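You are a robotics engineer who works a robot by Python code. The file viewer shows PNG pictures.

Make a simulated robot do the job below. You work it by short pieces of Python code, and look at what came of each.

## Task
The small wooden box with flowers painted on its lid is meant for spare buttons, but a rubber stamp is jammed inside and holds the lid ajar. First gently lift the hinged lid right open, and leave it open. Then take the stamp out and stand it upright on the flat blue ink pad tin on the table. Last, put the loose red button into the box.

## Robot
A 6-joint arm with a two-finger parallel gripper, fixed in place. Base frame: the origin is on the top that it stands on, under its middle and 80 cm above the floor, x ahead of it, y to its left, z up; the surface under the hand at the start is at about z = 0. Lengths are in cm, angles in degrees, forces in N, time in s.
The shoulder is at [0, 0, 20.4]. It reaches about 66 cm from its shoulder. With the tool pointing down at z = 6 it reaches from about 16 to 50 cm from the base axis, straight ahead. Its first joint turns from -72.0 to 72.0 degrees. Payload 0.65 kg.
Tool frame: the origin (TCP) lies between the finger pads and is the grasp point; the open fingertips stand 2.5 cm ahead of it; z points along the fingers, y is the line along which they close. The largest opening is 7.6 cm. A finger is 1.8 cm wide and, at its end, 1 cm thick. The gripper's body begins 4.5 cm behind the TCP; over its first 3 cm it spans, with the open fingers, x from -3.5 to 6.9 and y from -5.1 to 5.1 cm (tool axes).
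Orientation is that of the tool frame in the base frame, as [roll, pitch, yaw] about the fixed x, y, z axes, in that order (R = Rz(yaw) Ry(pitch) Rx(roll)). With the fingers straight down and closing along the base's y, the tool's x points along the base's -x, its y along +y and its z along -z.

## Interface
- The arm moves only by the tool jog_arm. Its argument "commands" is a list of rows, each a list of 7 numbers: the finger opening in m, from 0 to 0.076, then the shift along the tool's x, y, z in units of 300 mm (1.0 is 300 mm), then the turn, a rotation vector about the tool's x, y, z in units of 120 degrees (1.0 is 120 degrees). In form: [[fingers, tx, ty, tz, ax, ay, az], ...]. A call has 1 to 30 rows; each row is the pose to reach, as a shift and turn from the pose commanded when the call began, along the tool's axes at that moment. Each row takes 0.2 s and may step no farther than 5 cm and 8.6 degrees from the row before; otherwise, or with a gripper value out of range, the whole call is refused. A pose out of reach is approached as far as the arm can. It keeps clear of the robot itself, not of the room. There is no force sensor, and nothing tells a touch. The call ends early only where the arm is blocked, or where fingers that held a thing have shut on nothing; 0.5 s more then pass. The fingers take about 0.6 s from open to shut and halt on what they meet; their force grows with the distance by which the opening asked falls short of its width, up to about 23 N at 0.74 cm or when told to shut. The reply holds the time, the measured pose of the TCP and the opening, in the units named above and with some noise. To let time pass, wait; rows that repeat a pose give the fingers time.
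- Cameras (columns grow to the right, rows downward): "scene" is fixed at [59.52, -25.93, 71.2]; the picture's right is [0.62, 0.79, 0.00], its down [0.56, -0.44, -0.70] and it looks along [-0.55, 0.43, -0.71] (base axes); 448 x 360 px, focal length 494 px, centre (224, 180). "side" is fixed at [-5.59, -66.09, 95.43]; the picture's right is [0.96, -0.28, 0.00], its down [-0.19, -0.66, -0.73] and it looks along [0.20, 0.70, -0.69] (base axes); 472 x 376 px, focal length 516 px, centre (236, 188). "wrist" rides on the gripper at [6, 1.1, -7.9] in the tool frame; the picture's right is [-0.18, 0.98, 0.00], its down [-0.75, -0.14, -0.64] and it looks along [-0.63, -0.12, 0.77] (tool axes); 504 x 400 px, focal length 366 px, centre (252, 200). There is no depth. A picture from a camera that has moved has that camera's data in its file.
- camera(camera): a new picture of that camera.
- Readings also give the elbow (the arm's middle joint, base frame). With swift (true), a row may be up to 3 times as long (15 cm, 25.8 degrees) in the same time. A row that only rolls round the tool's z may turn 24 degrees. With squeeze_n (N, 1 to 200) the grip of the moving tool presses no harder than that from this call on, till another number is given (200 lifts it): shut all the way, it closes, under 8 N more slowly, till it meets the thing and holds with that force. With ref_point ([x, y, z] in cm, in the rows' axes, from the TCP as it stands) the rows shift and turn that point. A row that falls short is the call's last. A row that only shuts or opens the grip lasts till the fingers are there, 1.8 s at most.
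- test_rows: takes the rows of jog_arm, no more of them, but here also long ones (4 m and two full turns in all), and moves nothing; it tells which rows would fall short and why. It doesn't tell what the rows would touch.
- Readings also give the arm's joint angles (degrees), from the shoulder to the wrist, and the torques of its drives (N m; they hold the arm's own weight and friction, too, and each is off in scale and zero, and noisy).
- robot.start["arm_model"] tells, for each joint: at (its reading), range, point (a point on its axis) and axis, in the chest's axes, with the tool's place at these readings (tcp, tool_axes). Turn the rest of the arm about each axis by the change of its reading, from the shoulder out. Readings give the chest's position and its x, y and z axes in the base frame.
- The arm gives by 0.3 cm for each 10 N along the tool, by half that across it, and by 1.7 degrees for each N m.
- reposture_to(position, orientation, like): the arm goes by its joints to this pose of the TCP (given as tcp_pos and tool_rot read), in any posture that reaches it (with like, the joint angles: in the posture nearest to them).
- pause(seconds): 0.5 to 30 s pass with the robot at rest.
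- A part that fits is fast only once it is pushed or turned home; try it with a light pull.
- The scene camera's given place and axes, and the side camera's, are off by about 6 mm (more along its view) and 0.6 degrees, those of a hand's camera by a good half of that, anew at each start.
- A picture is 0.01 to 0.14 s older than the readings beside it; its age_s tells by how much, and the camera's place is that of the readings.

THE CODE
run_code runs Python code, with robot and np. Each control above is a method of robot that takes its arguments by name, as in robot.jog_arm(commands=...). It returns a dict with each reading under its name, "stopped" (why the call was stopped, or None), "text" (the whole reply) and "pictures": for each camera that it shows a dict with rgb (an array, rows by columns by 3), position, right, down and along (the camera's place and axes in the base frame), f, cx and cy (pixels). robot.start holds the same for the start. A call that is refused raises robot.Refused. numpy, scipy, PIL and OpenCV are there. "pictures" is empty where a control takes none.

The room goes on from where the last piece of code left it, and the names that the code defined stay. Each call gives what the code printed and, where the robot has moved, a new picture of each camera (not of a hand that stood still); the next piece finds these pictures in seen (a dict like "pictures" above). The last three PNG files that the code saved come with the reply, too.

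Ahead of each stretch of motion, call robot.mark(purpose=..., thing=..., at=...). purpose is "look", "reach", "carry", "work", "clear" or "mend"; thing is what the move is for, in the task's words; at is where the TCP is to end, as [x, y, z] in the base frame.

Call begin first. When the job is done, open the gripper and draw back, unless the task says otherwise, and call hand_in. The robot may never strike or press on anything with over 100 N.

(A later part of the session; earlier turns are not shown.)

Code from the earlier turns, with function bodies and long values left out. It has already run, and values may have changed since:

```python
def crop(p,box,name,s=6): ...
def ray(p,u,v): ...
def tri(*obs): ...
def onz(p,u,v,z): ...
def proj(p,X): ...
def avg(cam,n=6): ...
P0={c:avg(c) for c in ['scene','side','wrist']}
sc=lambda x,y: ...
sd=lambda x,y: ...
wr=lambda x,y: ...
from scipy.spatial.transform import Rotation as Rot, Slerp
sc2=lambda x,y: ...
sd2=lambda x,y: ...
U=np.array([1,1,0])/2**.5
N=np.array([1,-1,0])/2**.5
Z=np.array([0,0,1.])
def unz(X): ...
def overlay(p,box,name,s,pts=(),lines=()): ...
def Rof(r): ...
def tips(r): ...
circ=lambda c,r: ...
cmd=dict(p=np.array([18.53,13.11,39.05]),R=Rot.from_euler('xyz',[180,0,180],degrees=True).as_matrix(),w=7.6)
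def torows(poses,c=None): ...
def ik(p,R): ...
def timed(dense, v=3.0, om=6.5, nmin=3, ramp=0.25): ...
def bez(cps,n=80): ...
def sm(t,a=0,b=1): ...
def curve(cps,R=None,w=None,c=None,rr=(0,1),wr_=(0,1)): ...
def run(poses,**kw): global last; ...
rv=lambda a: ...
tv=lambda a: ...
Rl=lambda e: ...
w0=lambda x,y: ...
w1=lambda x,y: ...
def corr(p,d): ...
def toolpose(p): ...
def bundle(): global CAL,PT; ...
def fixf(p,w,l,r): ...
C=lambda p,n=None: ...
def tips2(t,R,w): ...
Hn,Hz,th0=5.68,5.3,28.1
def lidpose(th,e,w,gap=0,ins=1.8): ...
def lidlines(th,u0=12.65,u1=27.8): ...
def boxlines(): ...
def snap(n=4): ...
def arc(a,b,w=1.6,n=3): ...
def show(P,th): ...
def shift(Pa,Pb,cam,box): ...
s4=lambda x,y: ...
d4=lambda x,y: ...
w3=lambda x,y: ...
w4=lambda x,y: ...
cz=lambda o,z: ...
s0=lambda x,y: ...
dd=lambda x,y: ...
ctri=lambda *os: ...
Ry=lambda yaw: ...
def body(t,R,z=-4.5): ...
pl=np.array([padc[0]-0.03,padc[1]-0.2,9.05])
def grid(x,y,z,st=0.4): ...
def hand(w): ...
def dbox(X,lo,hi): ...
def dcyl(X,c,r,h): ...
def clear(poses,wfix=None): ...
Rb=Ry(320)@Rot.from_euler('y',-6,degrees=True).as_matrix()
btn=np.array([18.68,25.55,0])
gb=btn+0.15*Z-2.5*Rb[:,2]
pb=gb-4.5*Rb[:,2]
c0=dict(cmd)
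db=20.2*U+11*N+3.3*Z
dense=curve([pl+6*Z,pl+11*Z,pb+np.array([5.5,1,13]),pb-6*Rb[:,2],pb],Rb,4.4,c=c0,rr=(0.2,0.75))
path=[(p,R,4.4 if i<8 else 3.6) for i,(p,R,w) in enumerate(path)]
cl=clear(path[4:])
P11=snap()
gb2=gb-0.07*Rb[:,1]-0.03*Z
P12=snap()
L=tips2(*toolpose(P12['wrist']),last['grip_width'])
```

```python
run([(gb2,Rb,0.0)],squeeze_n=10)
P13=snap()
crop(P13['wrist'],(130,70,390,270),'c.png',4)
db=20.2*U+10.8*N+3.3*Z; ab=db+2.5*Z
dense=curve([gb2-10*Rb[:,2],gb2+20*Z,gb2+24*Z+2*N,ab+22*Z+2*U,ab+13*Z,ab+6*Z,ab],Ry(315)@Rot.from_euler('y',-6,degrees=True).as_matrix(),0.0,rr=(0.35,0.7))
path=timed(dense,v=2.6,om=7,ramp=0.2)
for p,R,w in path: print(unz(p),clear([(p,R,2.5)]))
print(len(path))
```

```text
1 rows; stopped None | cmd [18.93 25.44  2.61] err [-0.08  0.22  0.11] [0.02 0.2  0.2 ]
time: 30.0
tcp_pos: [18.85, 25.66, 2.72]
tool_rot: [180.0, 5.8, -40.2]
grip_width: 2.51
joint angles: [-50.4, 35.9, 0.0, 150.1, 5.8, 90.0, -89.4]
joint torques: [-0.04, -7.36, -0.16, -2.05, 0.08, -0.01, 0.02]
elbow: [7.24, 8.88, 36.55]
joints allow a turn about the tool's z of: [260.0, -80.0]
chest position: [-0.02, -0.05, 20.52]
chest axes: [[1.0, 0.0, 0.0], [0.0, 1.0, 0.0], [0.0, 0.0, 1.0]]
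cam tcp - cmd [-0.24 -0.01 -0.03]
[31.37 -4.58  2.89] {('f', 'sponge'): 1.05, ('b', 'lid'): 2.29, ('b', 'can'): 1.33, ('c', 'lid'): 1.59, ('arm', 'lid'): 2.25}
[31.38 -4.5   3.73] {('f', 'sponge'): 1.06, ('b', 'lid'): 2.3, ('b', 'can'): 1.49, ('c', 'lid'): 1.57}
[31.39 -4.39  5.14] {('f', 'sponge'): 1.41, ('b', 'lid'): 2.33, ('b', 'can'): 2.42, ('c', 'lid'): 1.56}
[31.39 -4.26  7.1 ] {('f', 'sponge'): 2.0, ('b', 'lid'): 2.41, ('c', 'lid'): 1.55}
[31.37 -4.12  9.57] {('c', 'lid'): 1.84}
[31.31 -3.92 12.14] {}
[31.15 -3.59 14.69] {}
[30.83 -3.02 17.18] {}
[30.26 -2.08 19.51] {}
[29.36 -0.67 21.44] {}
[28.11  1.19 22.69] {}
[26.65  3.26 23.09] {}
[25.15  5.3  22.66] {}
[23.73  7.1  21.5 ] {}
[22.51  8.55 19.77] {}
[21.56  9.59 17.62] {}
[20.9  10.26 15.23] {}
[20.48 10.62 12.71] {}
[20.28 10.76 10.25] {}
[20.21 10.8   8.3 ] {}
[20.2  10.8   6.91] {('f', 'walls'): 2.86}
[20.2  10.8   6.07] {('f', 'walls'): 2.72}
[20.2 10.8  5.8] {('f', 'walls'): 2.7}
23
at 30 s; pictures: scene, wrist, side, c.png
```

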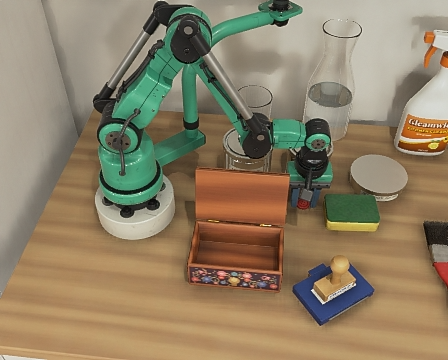

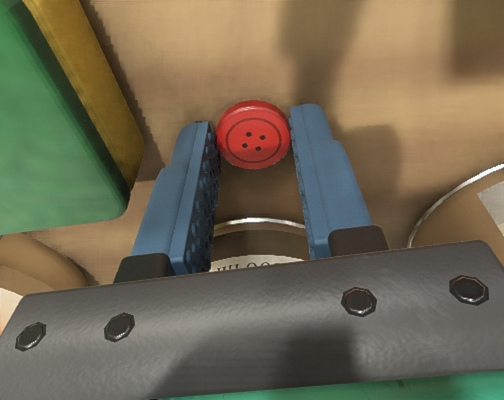

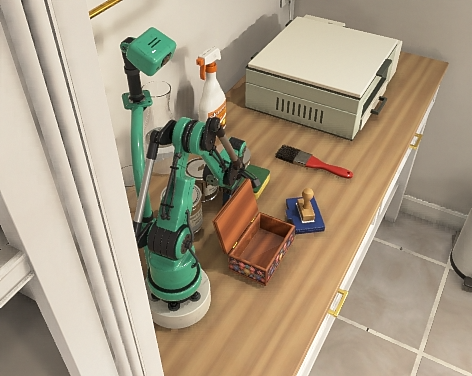

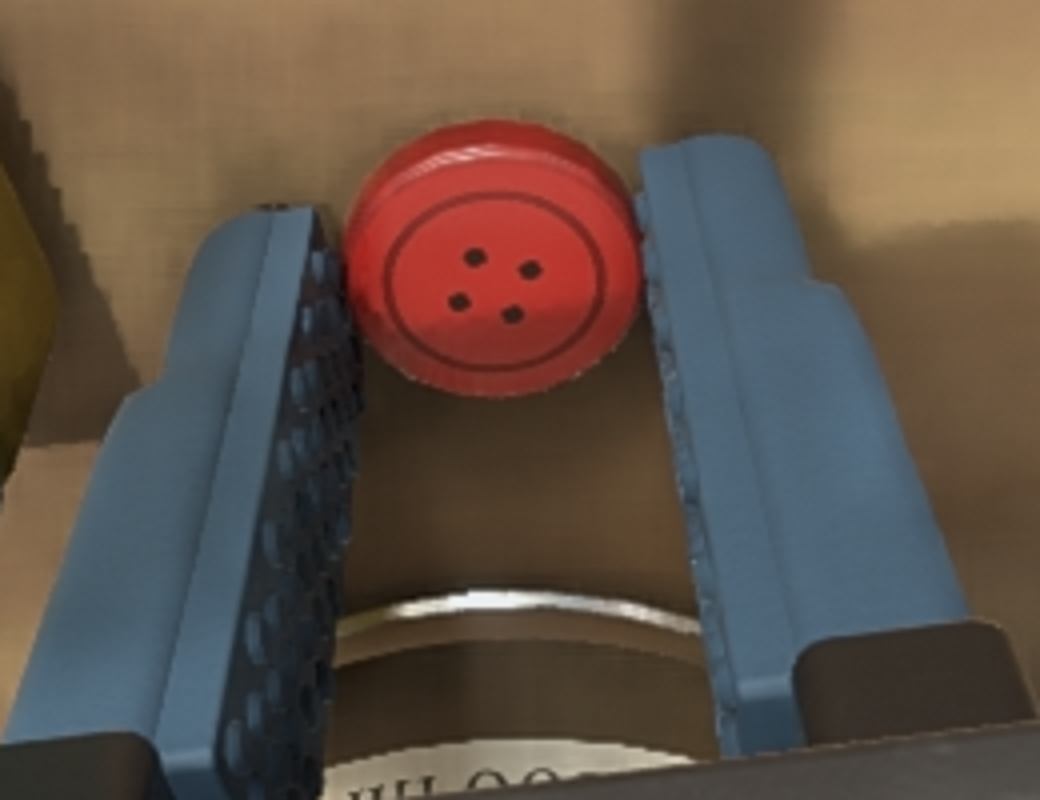

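```python
Rd=Ry(315)@Rot.from_euler('y',-6,degrees=True).as_matrix()
db=20.4*U+10.7*N+3.28*Z
dense=curve([gb2-10*Rb[:,2],gb2+19*Z,gb2+22*Z+2*N,db+23*Z+2*U,db+14*Z,db+7*Z,db],Rd,0.0,rr=(0.35,0.7))
path=timed(dense,v=2.5,om=7,ramp=0.22)
cl=clear(path[3:],2.5); t=robot.test_rows(commands=torows(path))['text']; print(len(path),cl,clear(path[7:],2.5),t,max(p[2] for p,_,_ in path))
assert min(cl.values())>1.3 and 'every' in t
robot.mark(purpose='carry',thing='loose red button',at=db.round(1).tolist())
run(path)
P14=snap()
crop(P14['scene'],(170,160,320,310),'a.png',6)
crop(P14['side'],(200,170,330,300),'b.png',7)
crop(P14['wrist'],(130,70,390,270),'c.png',4)
```

```text
25 {('f', 'sponge'): 1.48, ('f', 'walls'): 2.53, ('b', 'lid'): 2.37, ('b', 'walls'): 2.77, ('c', 'lid'): 1.55, ('arm', 'lid'): 2.54} {('f', 'walls'): 2.53, ('b', 'lid'): 2.81, ('b', 'walls'): 2.77, ('arm', 'lid'): 2.54} every row is in reach 21.57338984158006
25 rows; stopped None | cmd [21.99  6.86  3.28] err [-0.09 -0.05  0.11] [ 0.3 -0.1  0. ]
time: 35.3
tcp_pos: [21.9, 6.81, 3.39]
tool_rot: [-179.7, 6.1, -45.0]
grip_width: 2.47
joint angles: [-13.4, 22.4, 0.0, 162.1, 5.3, 93.0, -121.6]
joint torques: [-0.48, -5.84, -0.14, -1.83, 0.06, 0.0, 0.04]
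elbow: [7.31, 1.81, 38.94]
joints allow a turn about the tool's z of: [290.0, -50.0]
chest position: [-0.02, -0.05, 20.52]
chest axes: [[1.0, 0.0, 0.0], [0.0, 1.0, 0.0], [0.0, 0.0, 1.0]]
cam tcp - cmd [-0.2  -0.03 -0.04]
at 35 s; pictures: scene, wrist, side, a.png, b.png, c.png
```

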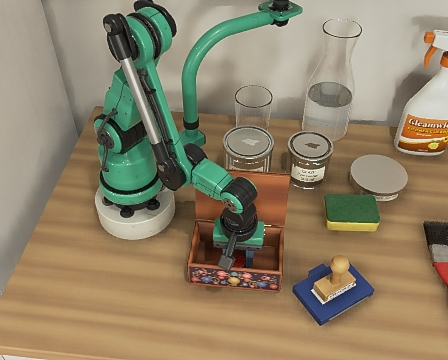

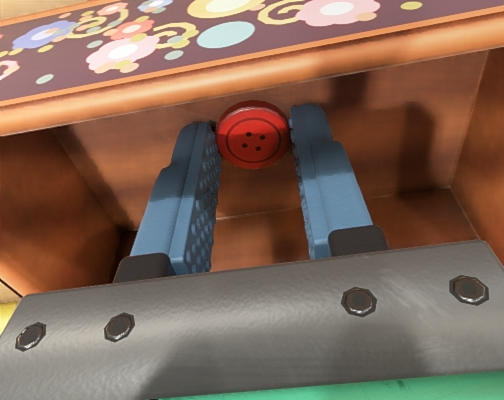

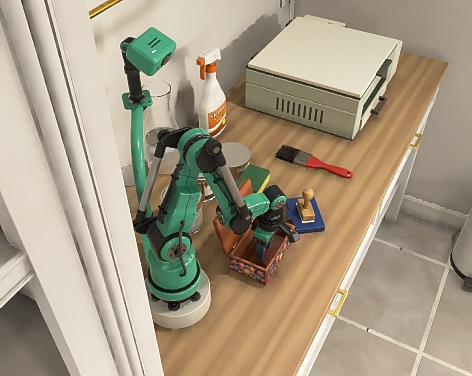

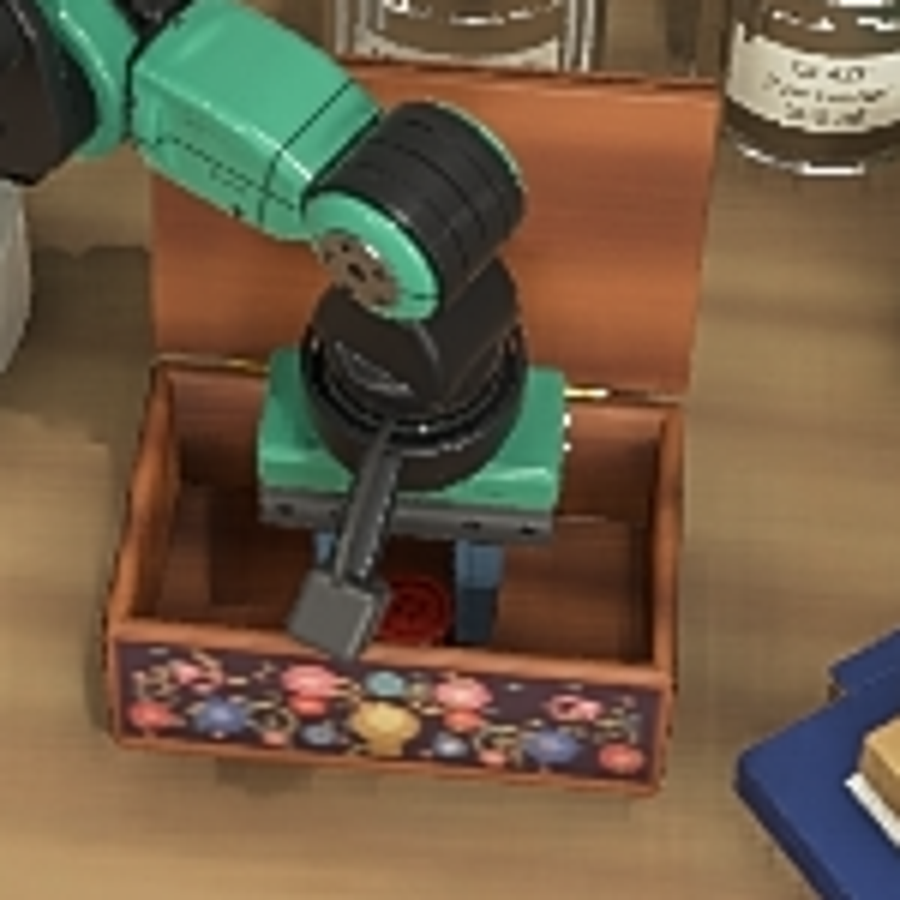

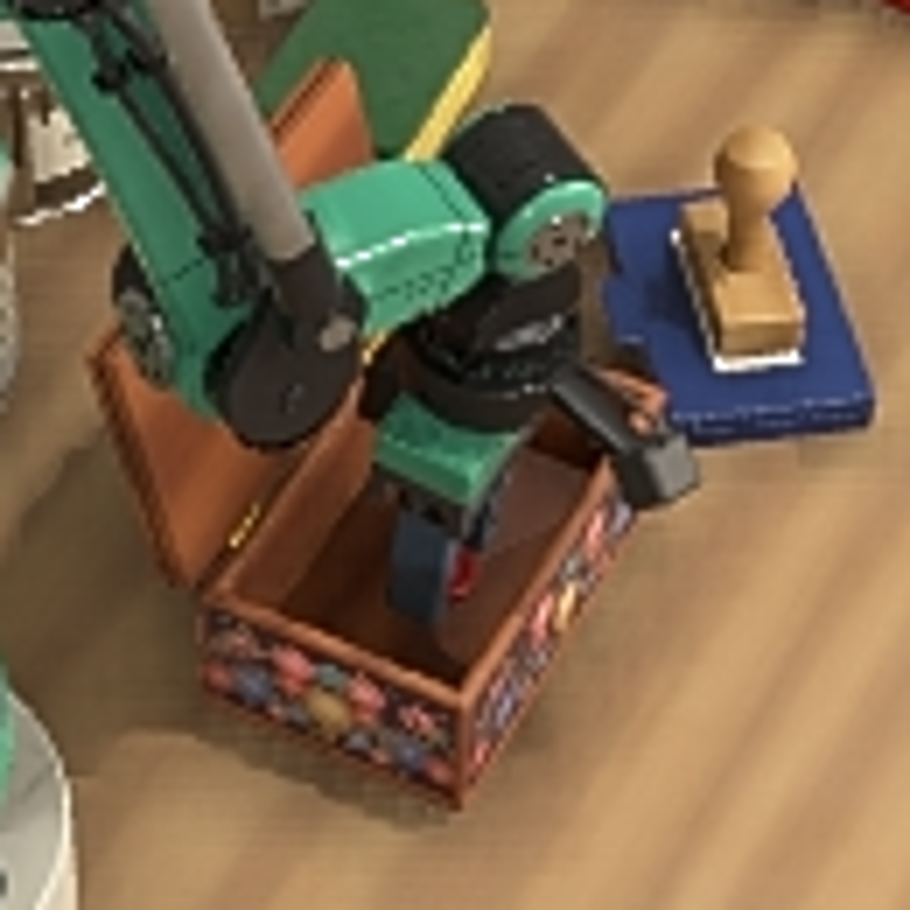

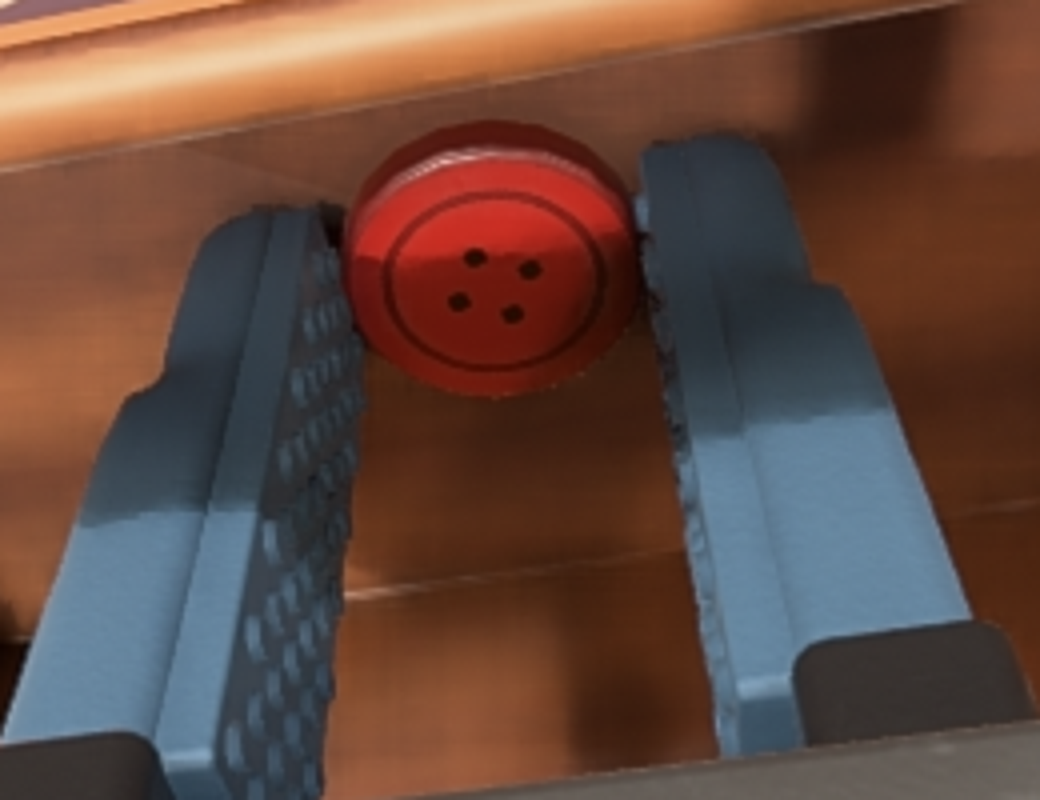

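```python
end=db+22*Z+2.5*N
c0=dict(cmd); c0['w']=4.5
path=timed(curve([db+10*Z,end],Rd,4.5,c=c0),v=2.8)
path=[(p,R,4.5 if p[2]<10 else 7.6) for p,R,w in path]
cl=clear(path); print(cl); assert min(cl.values())>1.5
robot.mark(purpose='clear',thing='loose red button',at=end.round(1).tolist())
run([(db,Rd,4.5)]+path)
P15=snap()
for nm,b in dict(box=(186,266,285,292),pad=(290,300,330,328),sponge=(320,190,385,235),glaze=(285,130,335,190)).items(): print(nm,shift(P0,P15,'scene',b))
overlay(C(P15['scene']),(170,120,390,335),'a.png',5,lines=lidlines(106))
overlay(C(P15['side']),(200,160,340,300),'b.png',7,lines=lidlines(106))
```

```text
{('f', 'walls'): 2.58, ('b', 'lid'): 2.95}
12 rows; stopped None | cmd [23.76  5.09 25.28] err [-0.08 -0.09  0.02] [ 0.2 -0.1  0. ]
time: 38.4
tcp_pos: [23.68, 5.0, 25.3]
tool_rot: [-179.8, 6.1, -45.0]
grip_width: 7.6
joint angles: [-8.8, -13.6, 0.0, 84.5, 5.0, 93.5, -126.2]
joint torques: [-0.13, -3.75, -0.11, -3.06, 0.05, 0.0, 0.01]
elbow: [-4.34, -0.7, 39.65]
joints allow a turn about the tool's z of: [290.0, -40.0]
chest position: [-0.02, -0.05, 20.52]
chest axes: [[1.0, 0.0, 0.0], [0.0, 1.0, 0.0], [0.0, 0.0, 1.0]]
cam tcp - cmd [-0.15  0.03 -0.27]
box (0.88, array([ 0.32, -0.26], dtype=float32))
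pad (0.96, array([ 0.05, -0.08], dtype=float32))
sponge (0.994, array([-0.01, -0.03], dtype=float32))
glaze (0.977, array([ 0.01, -0.04], dtype=float32))
at 38 s; pictures: scene, wrist, side, a.png, b.png
```

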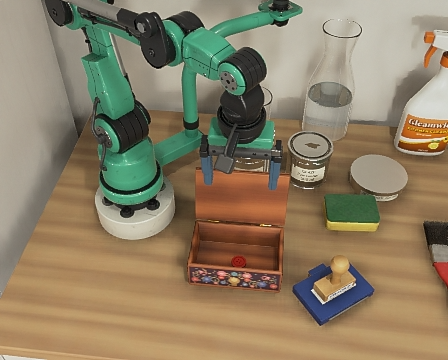

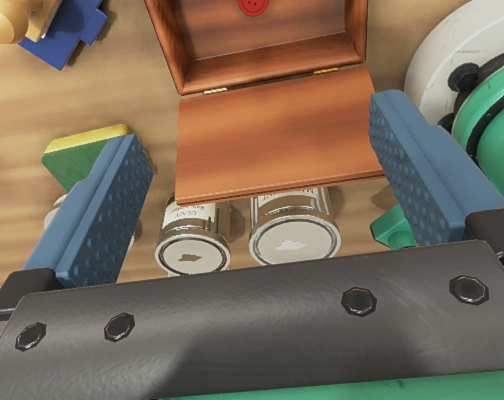

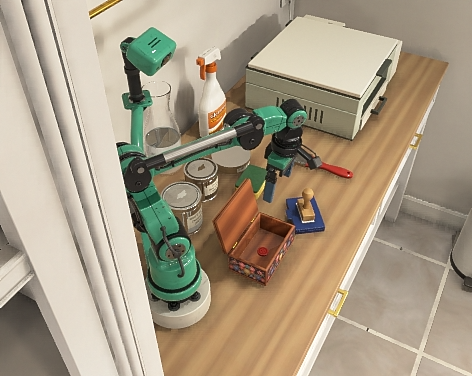

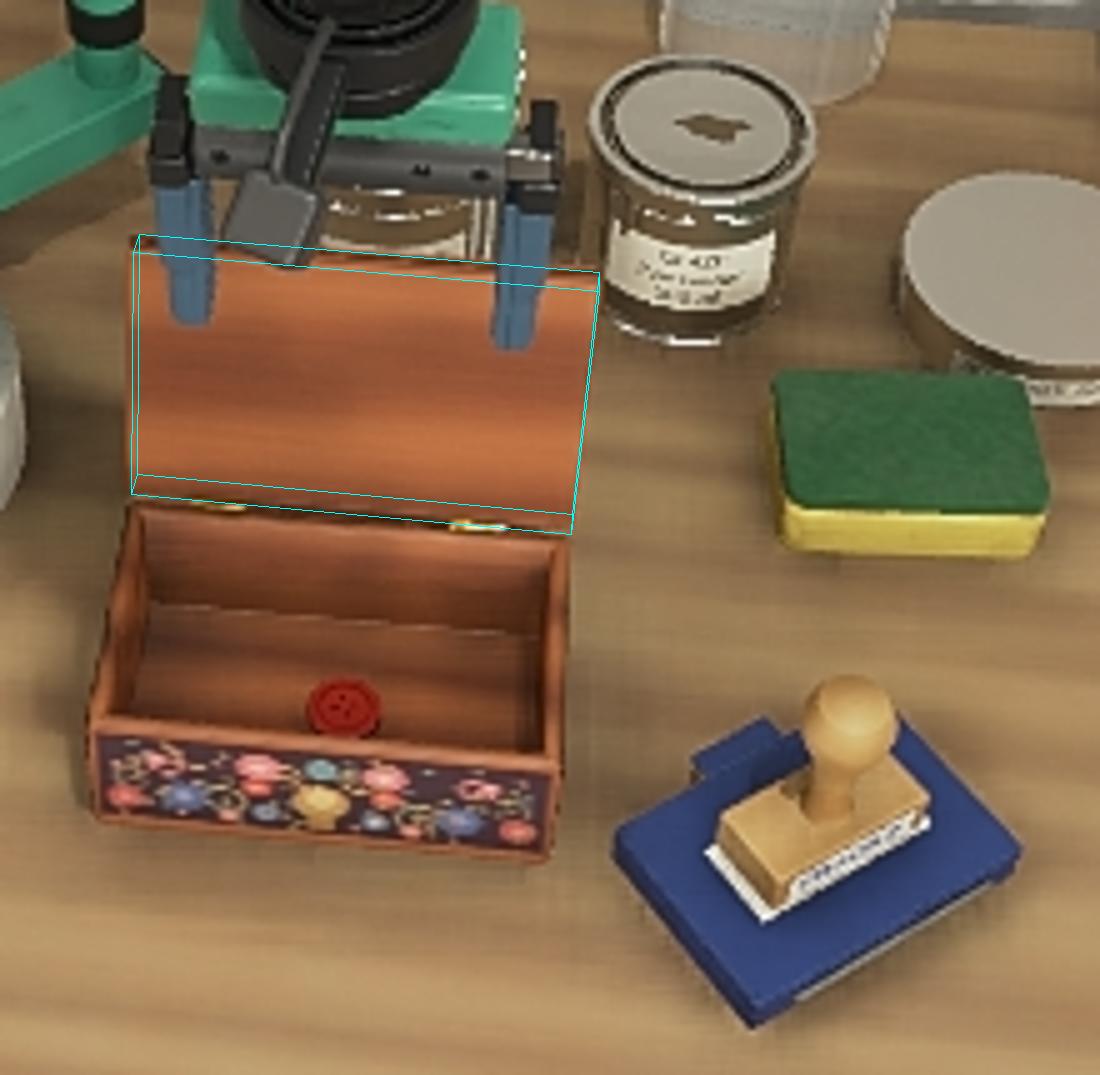

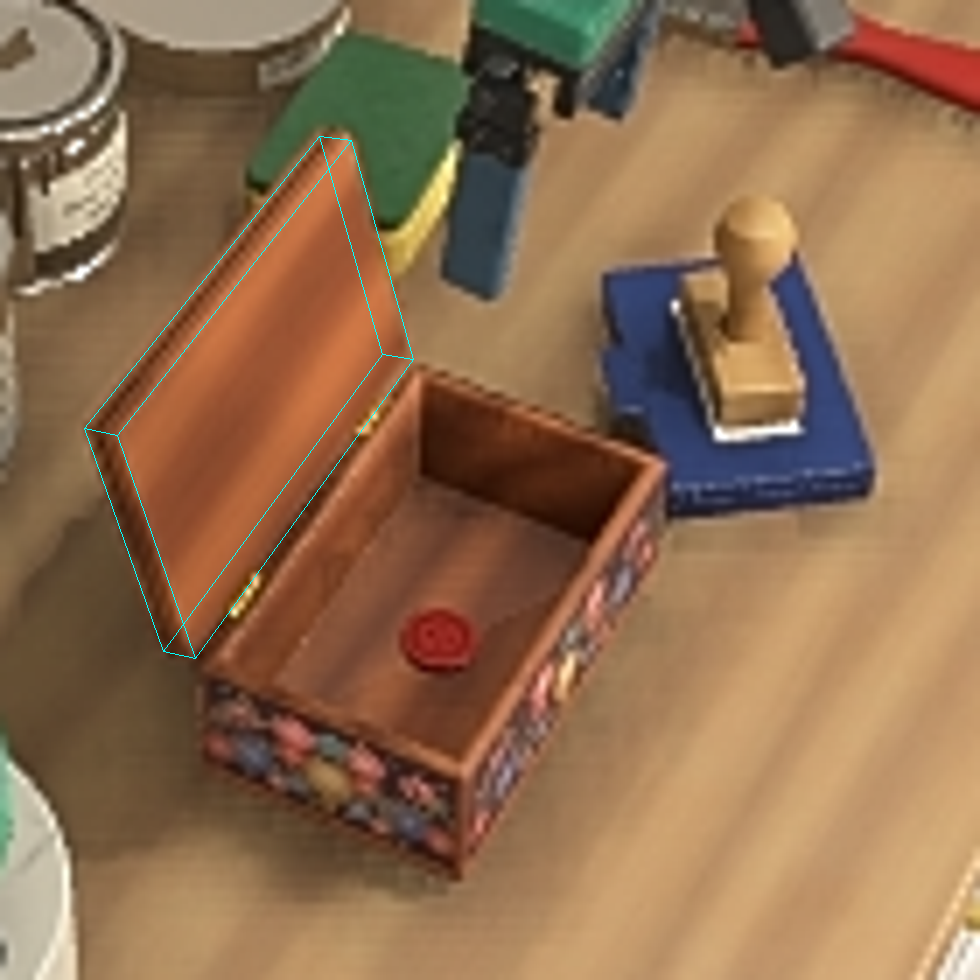

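Request:
hand_in()

```text
Handed in.
```

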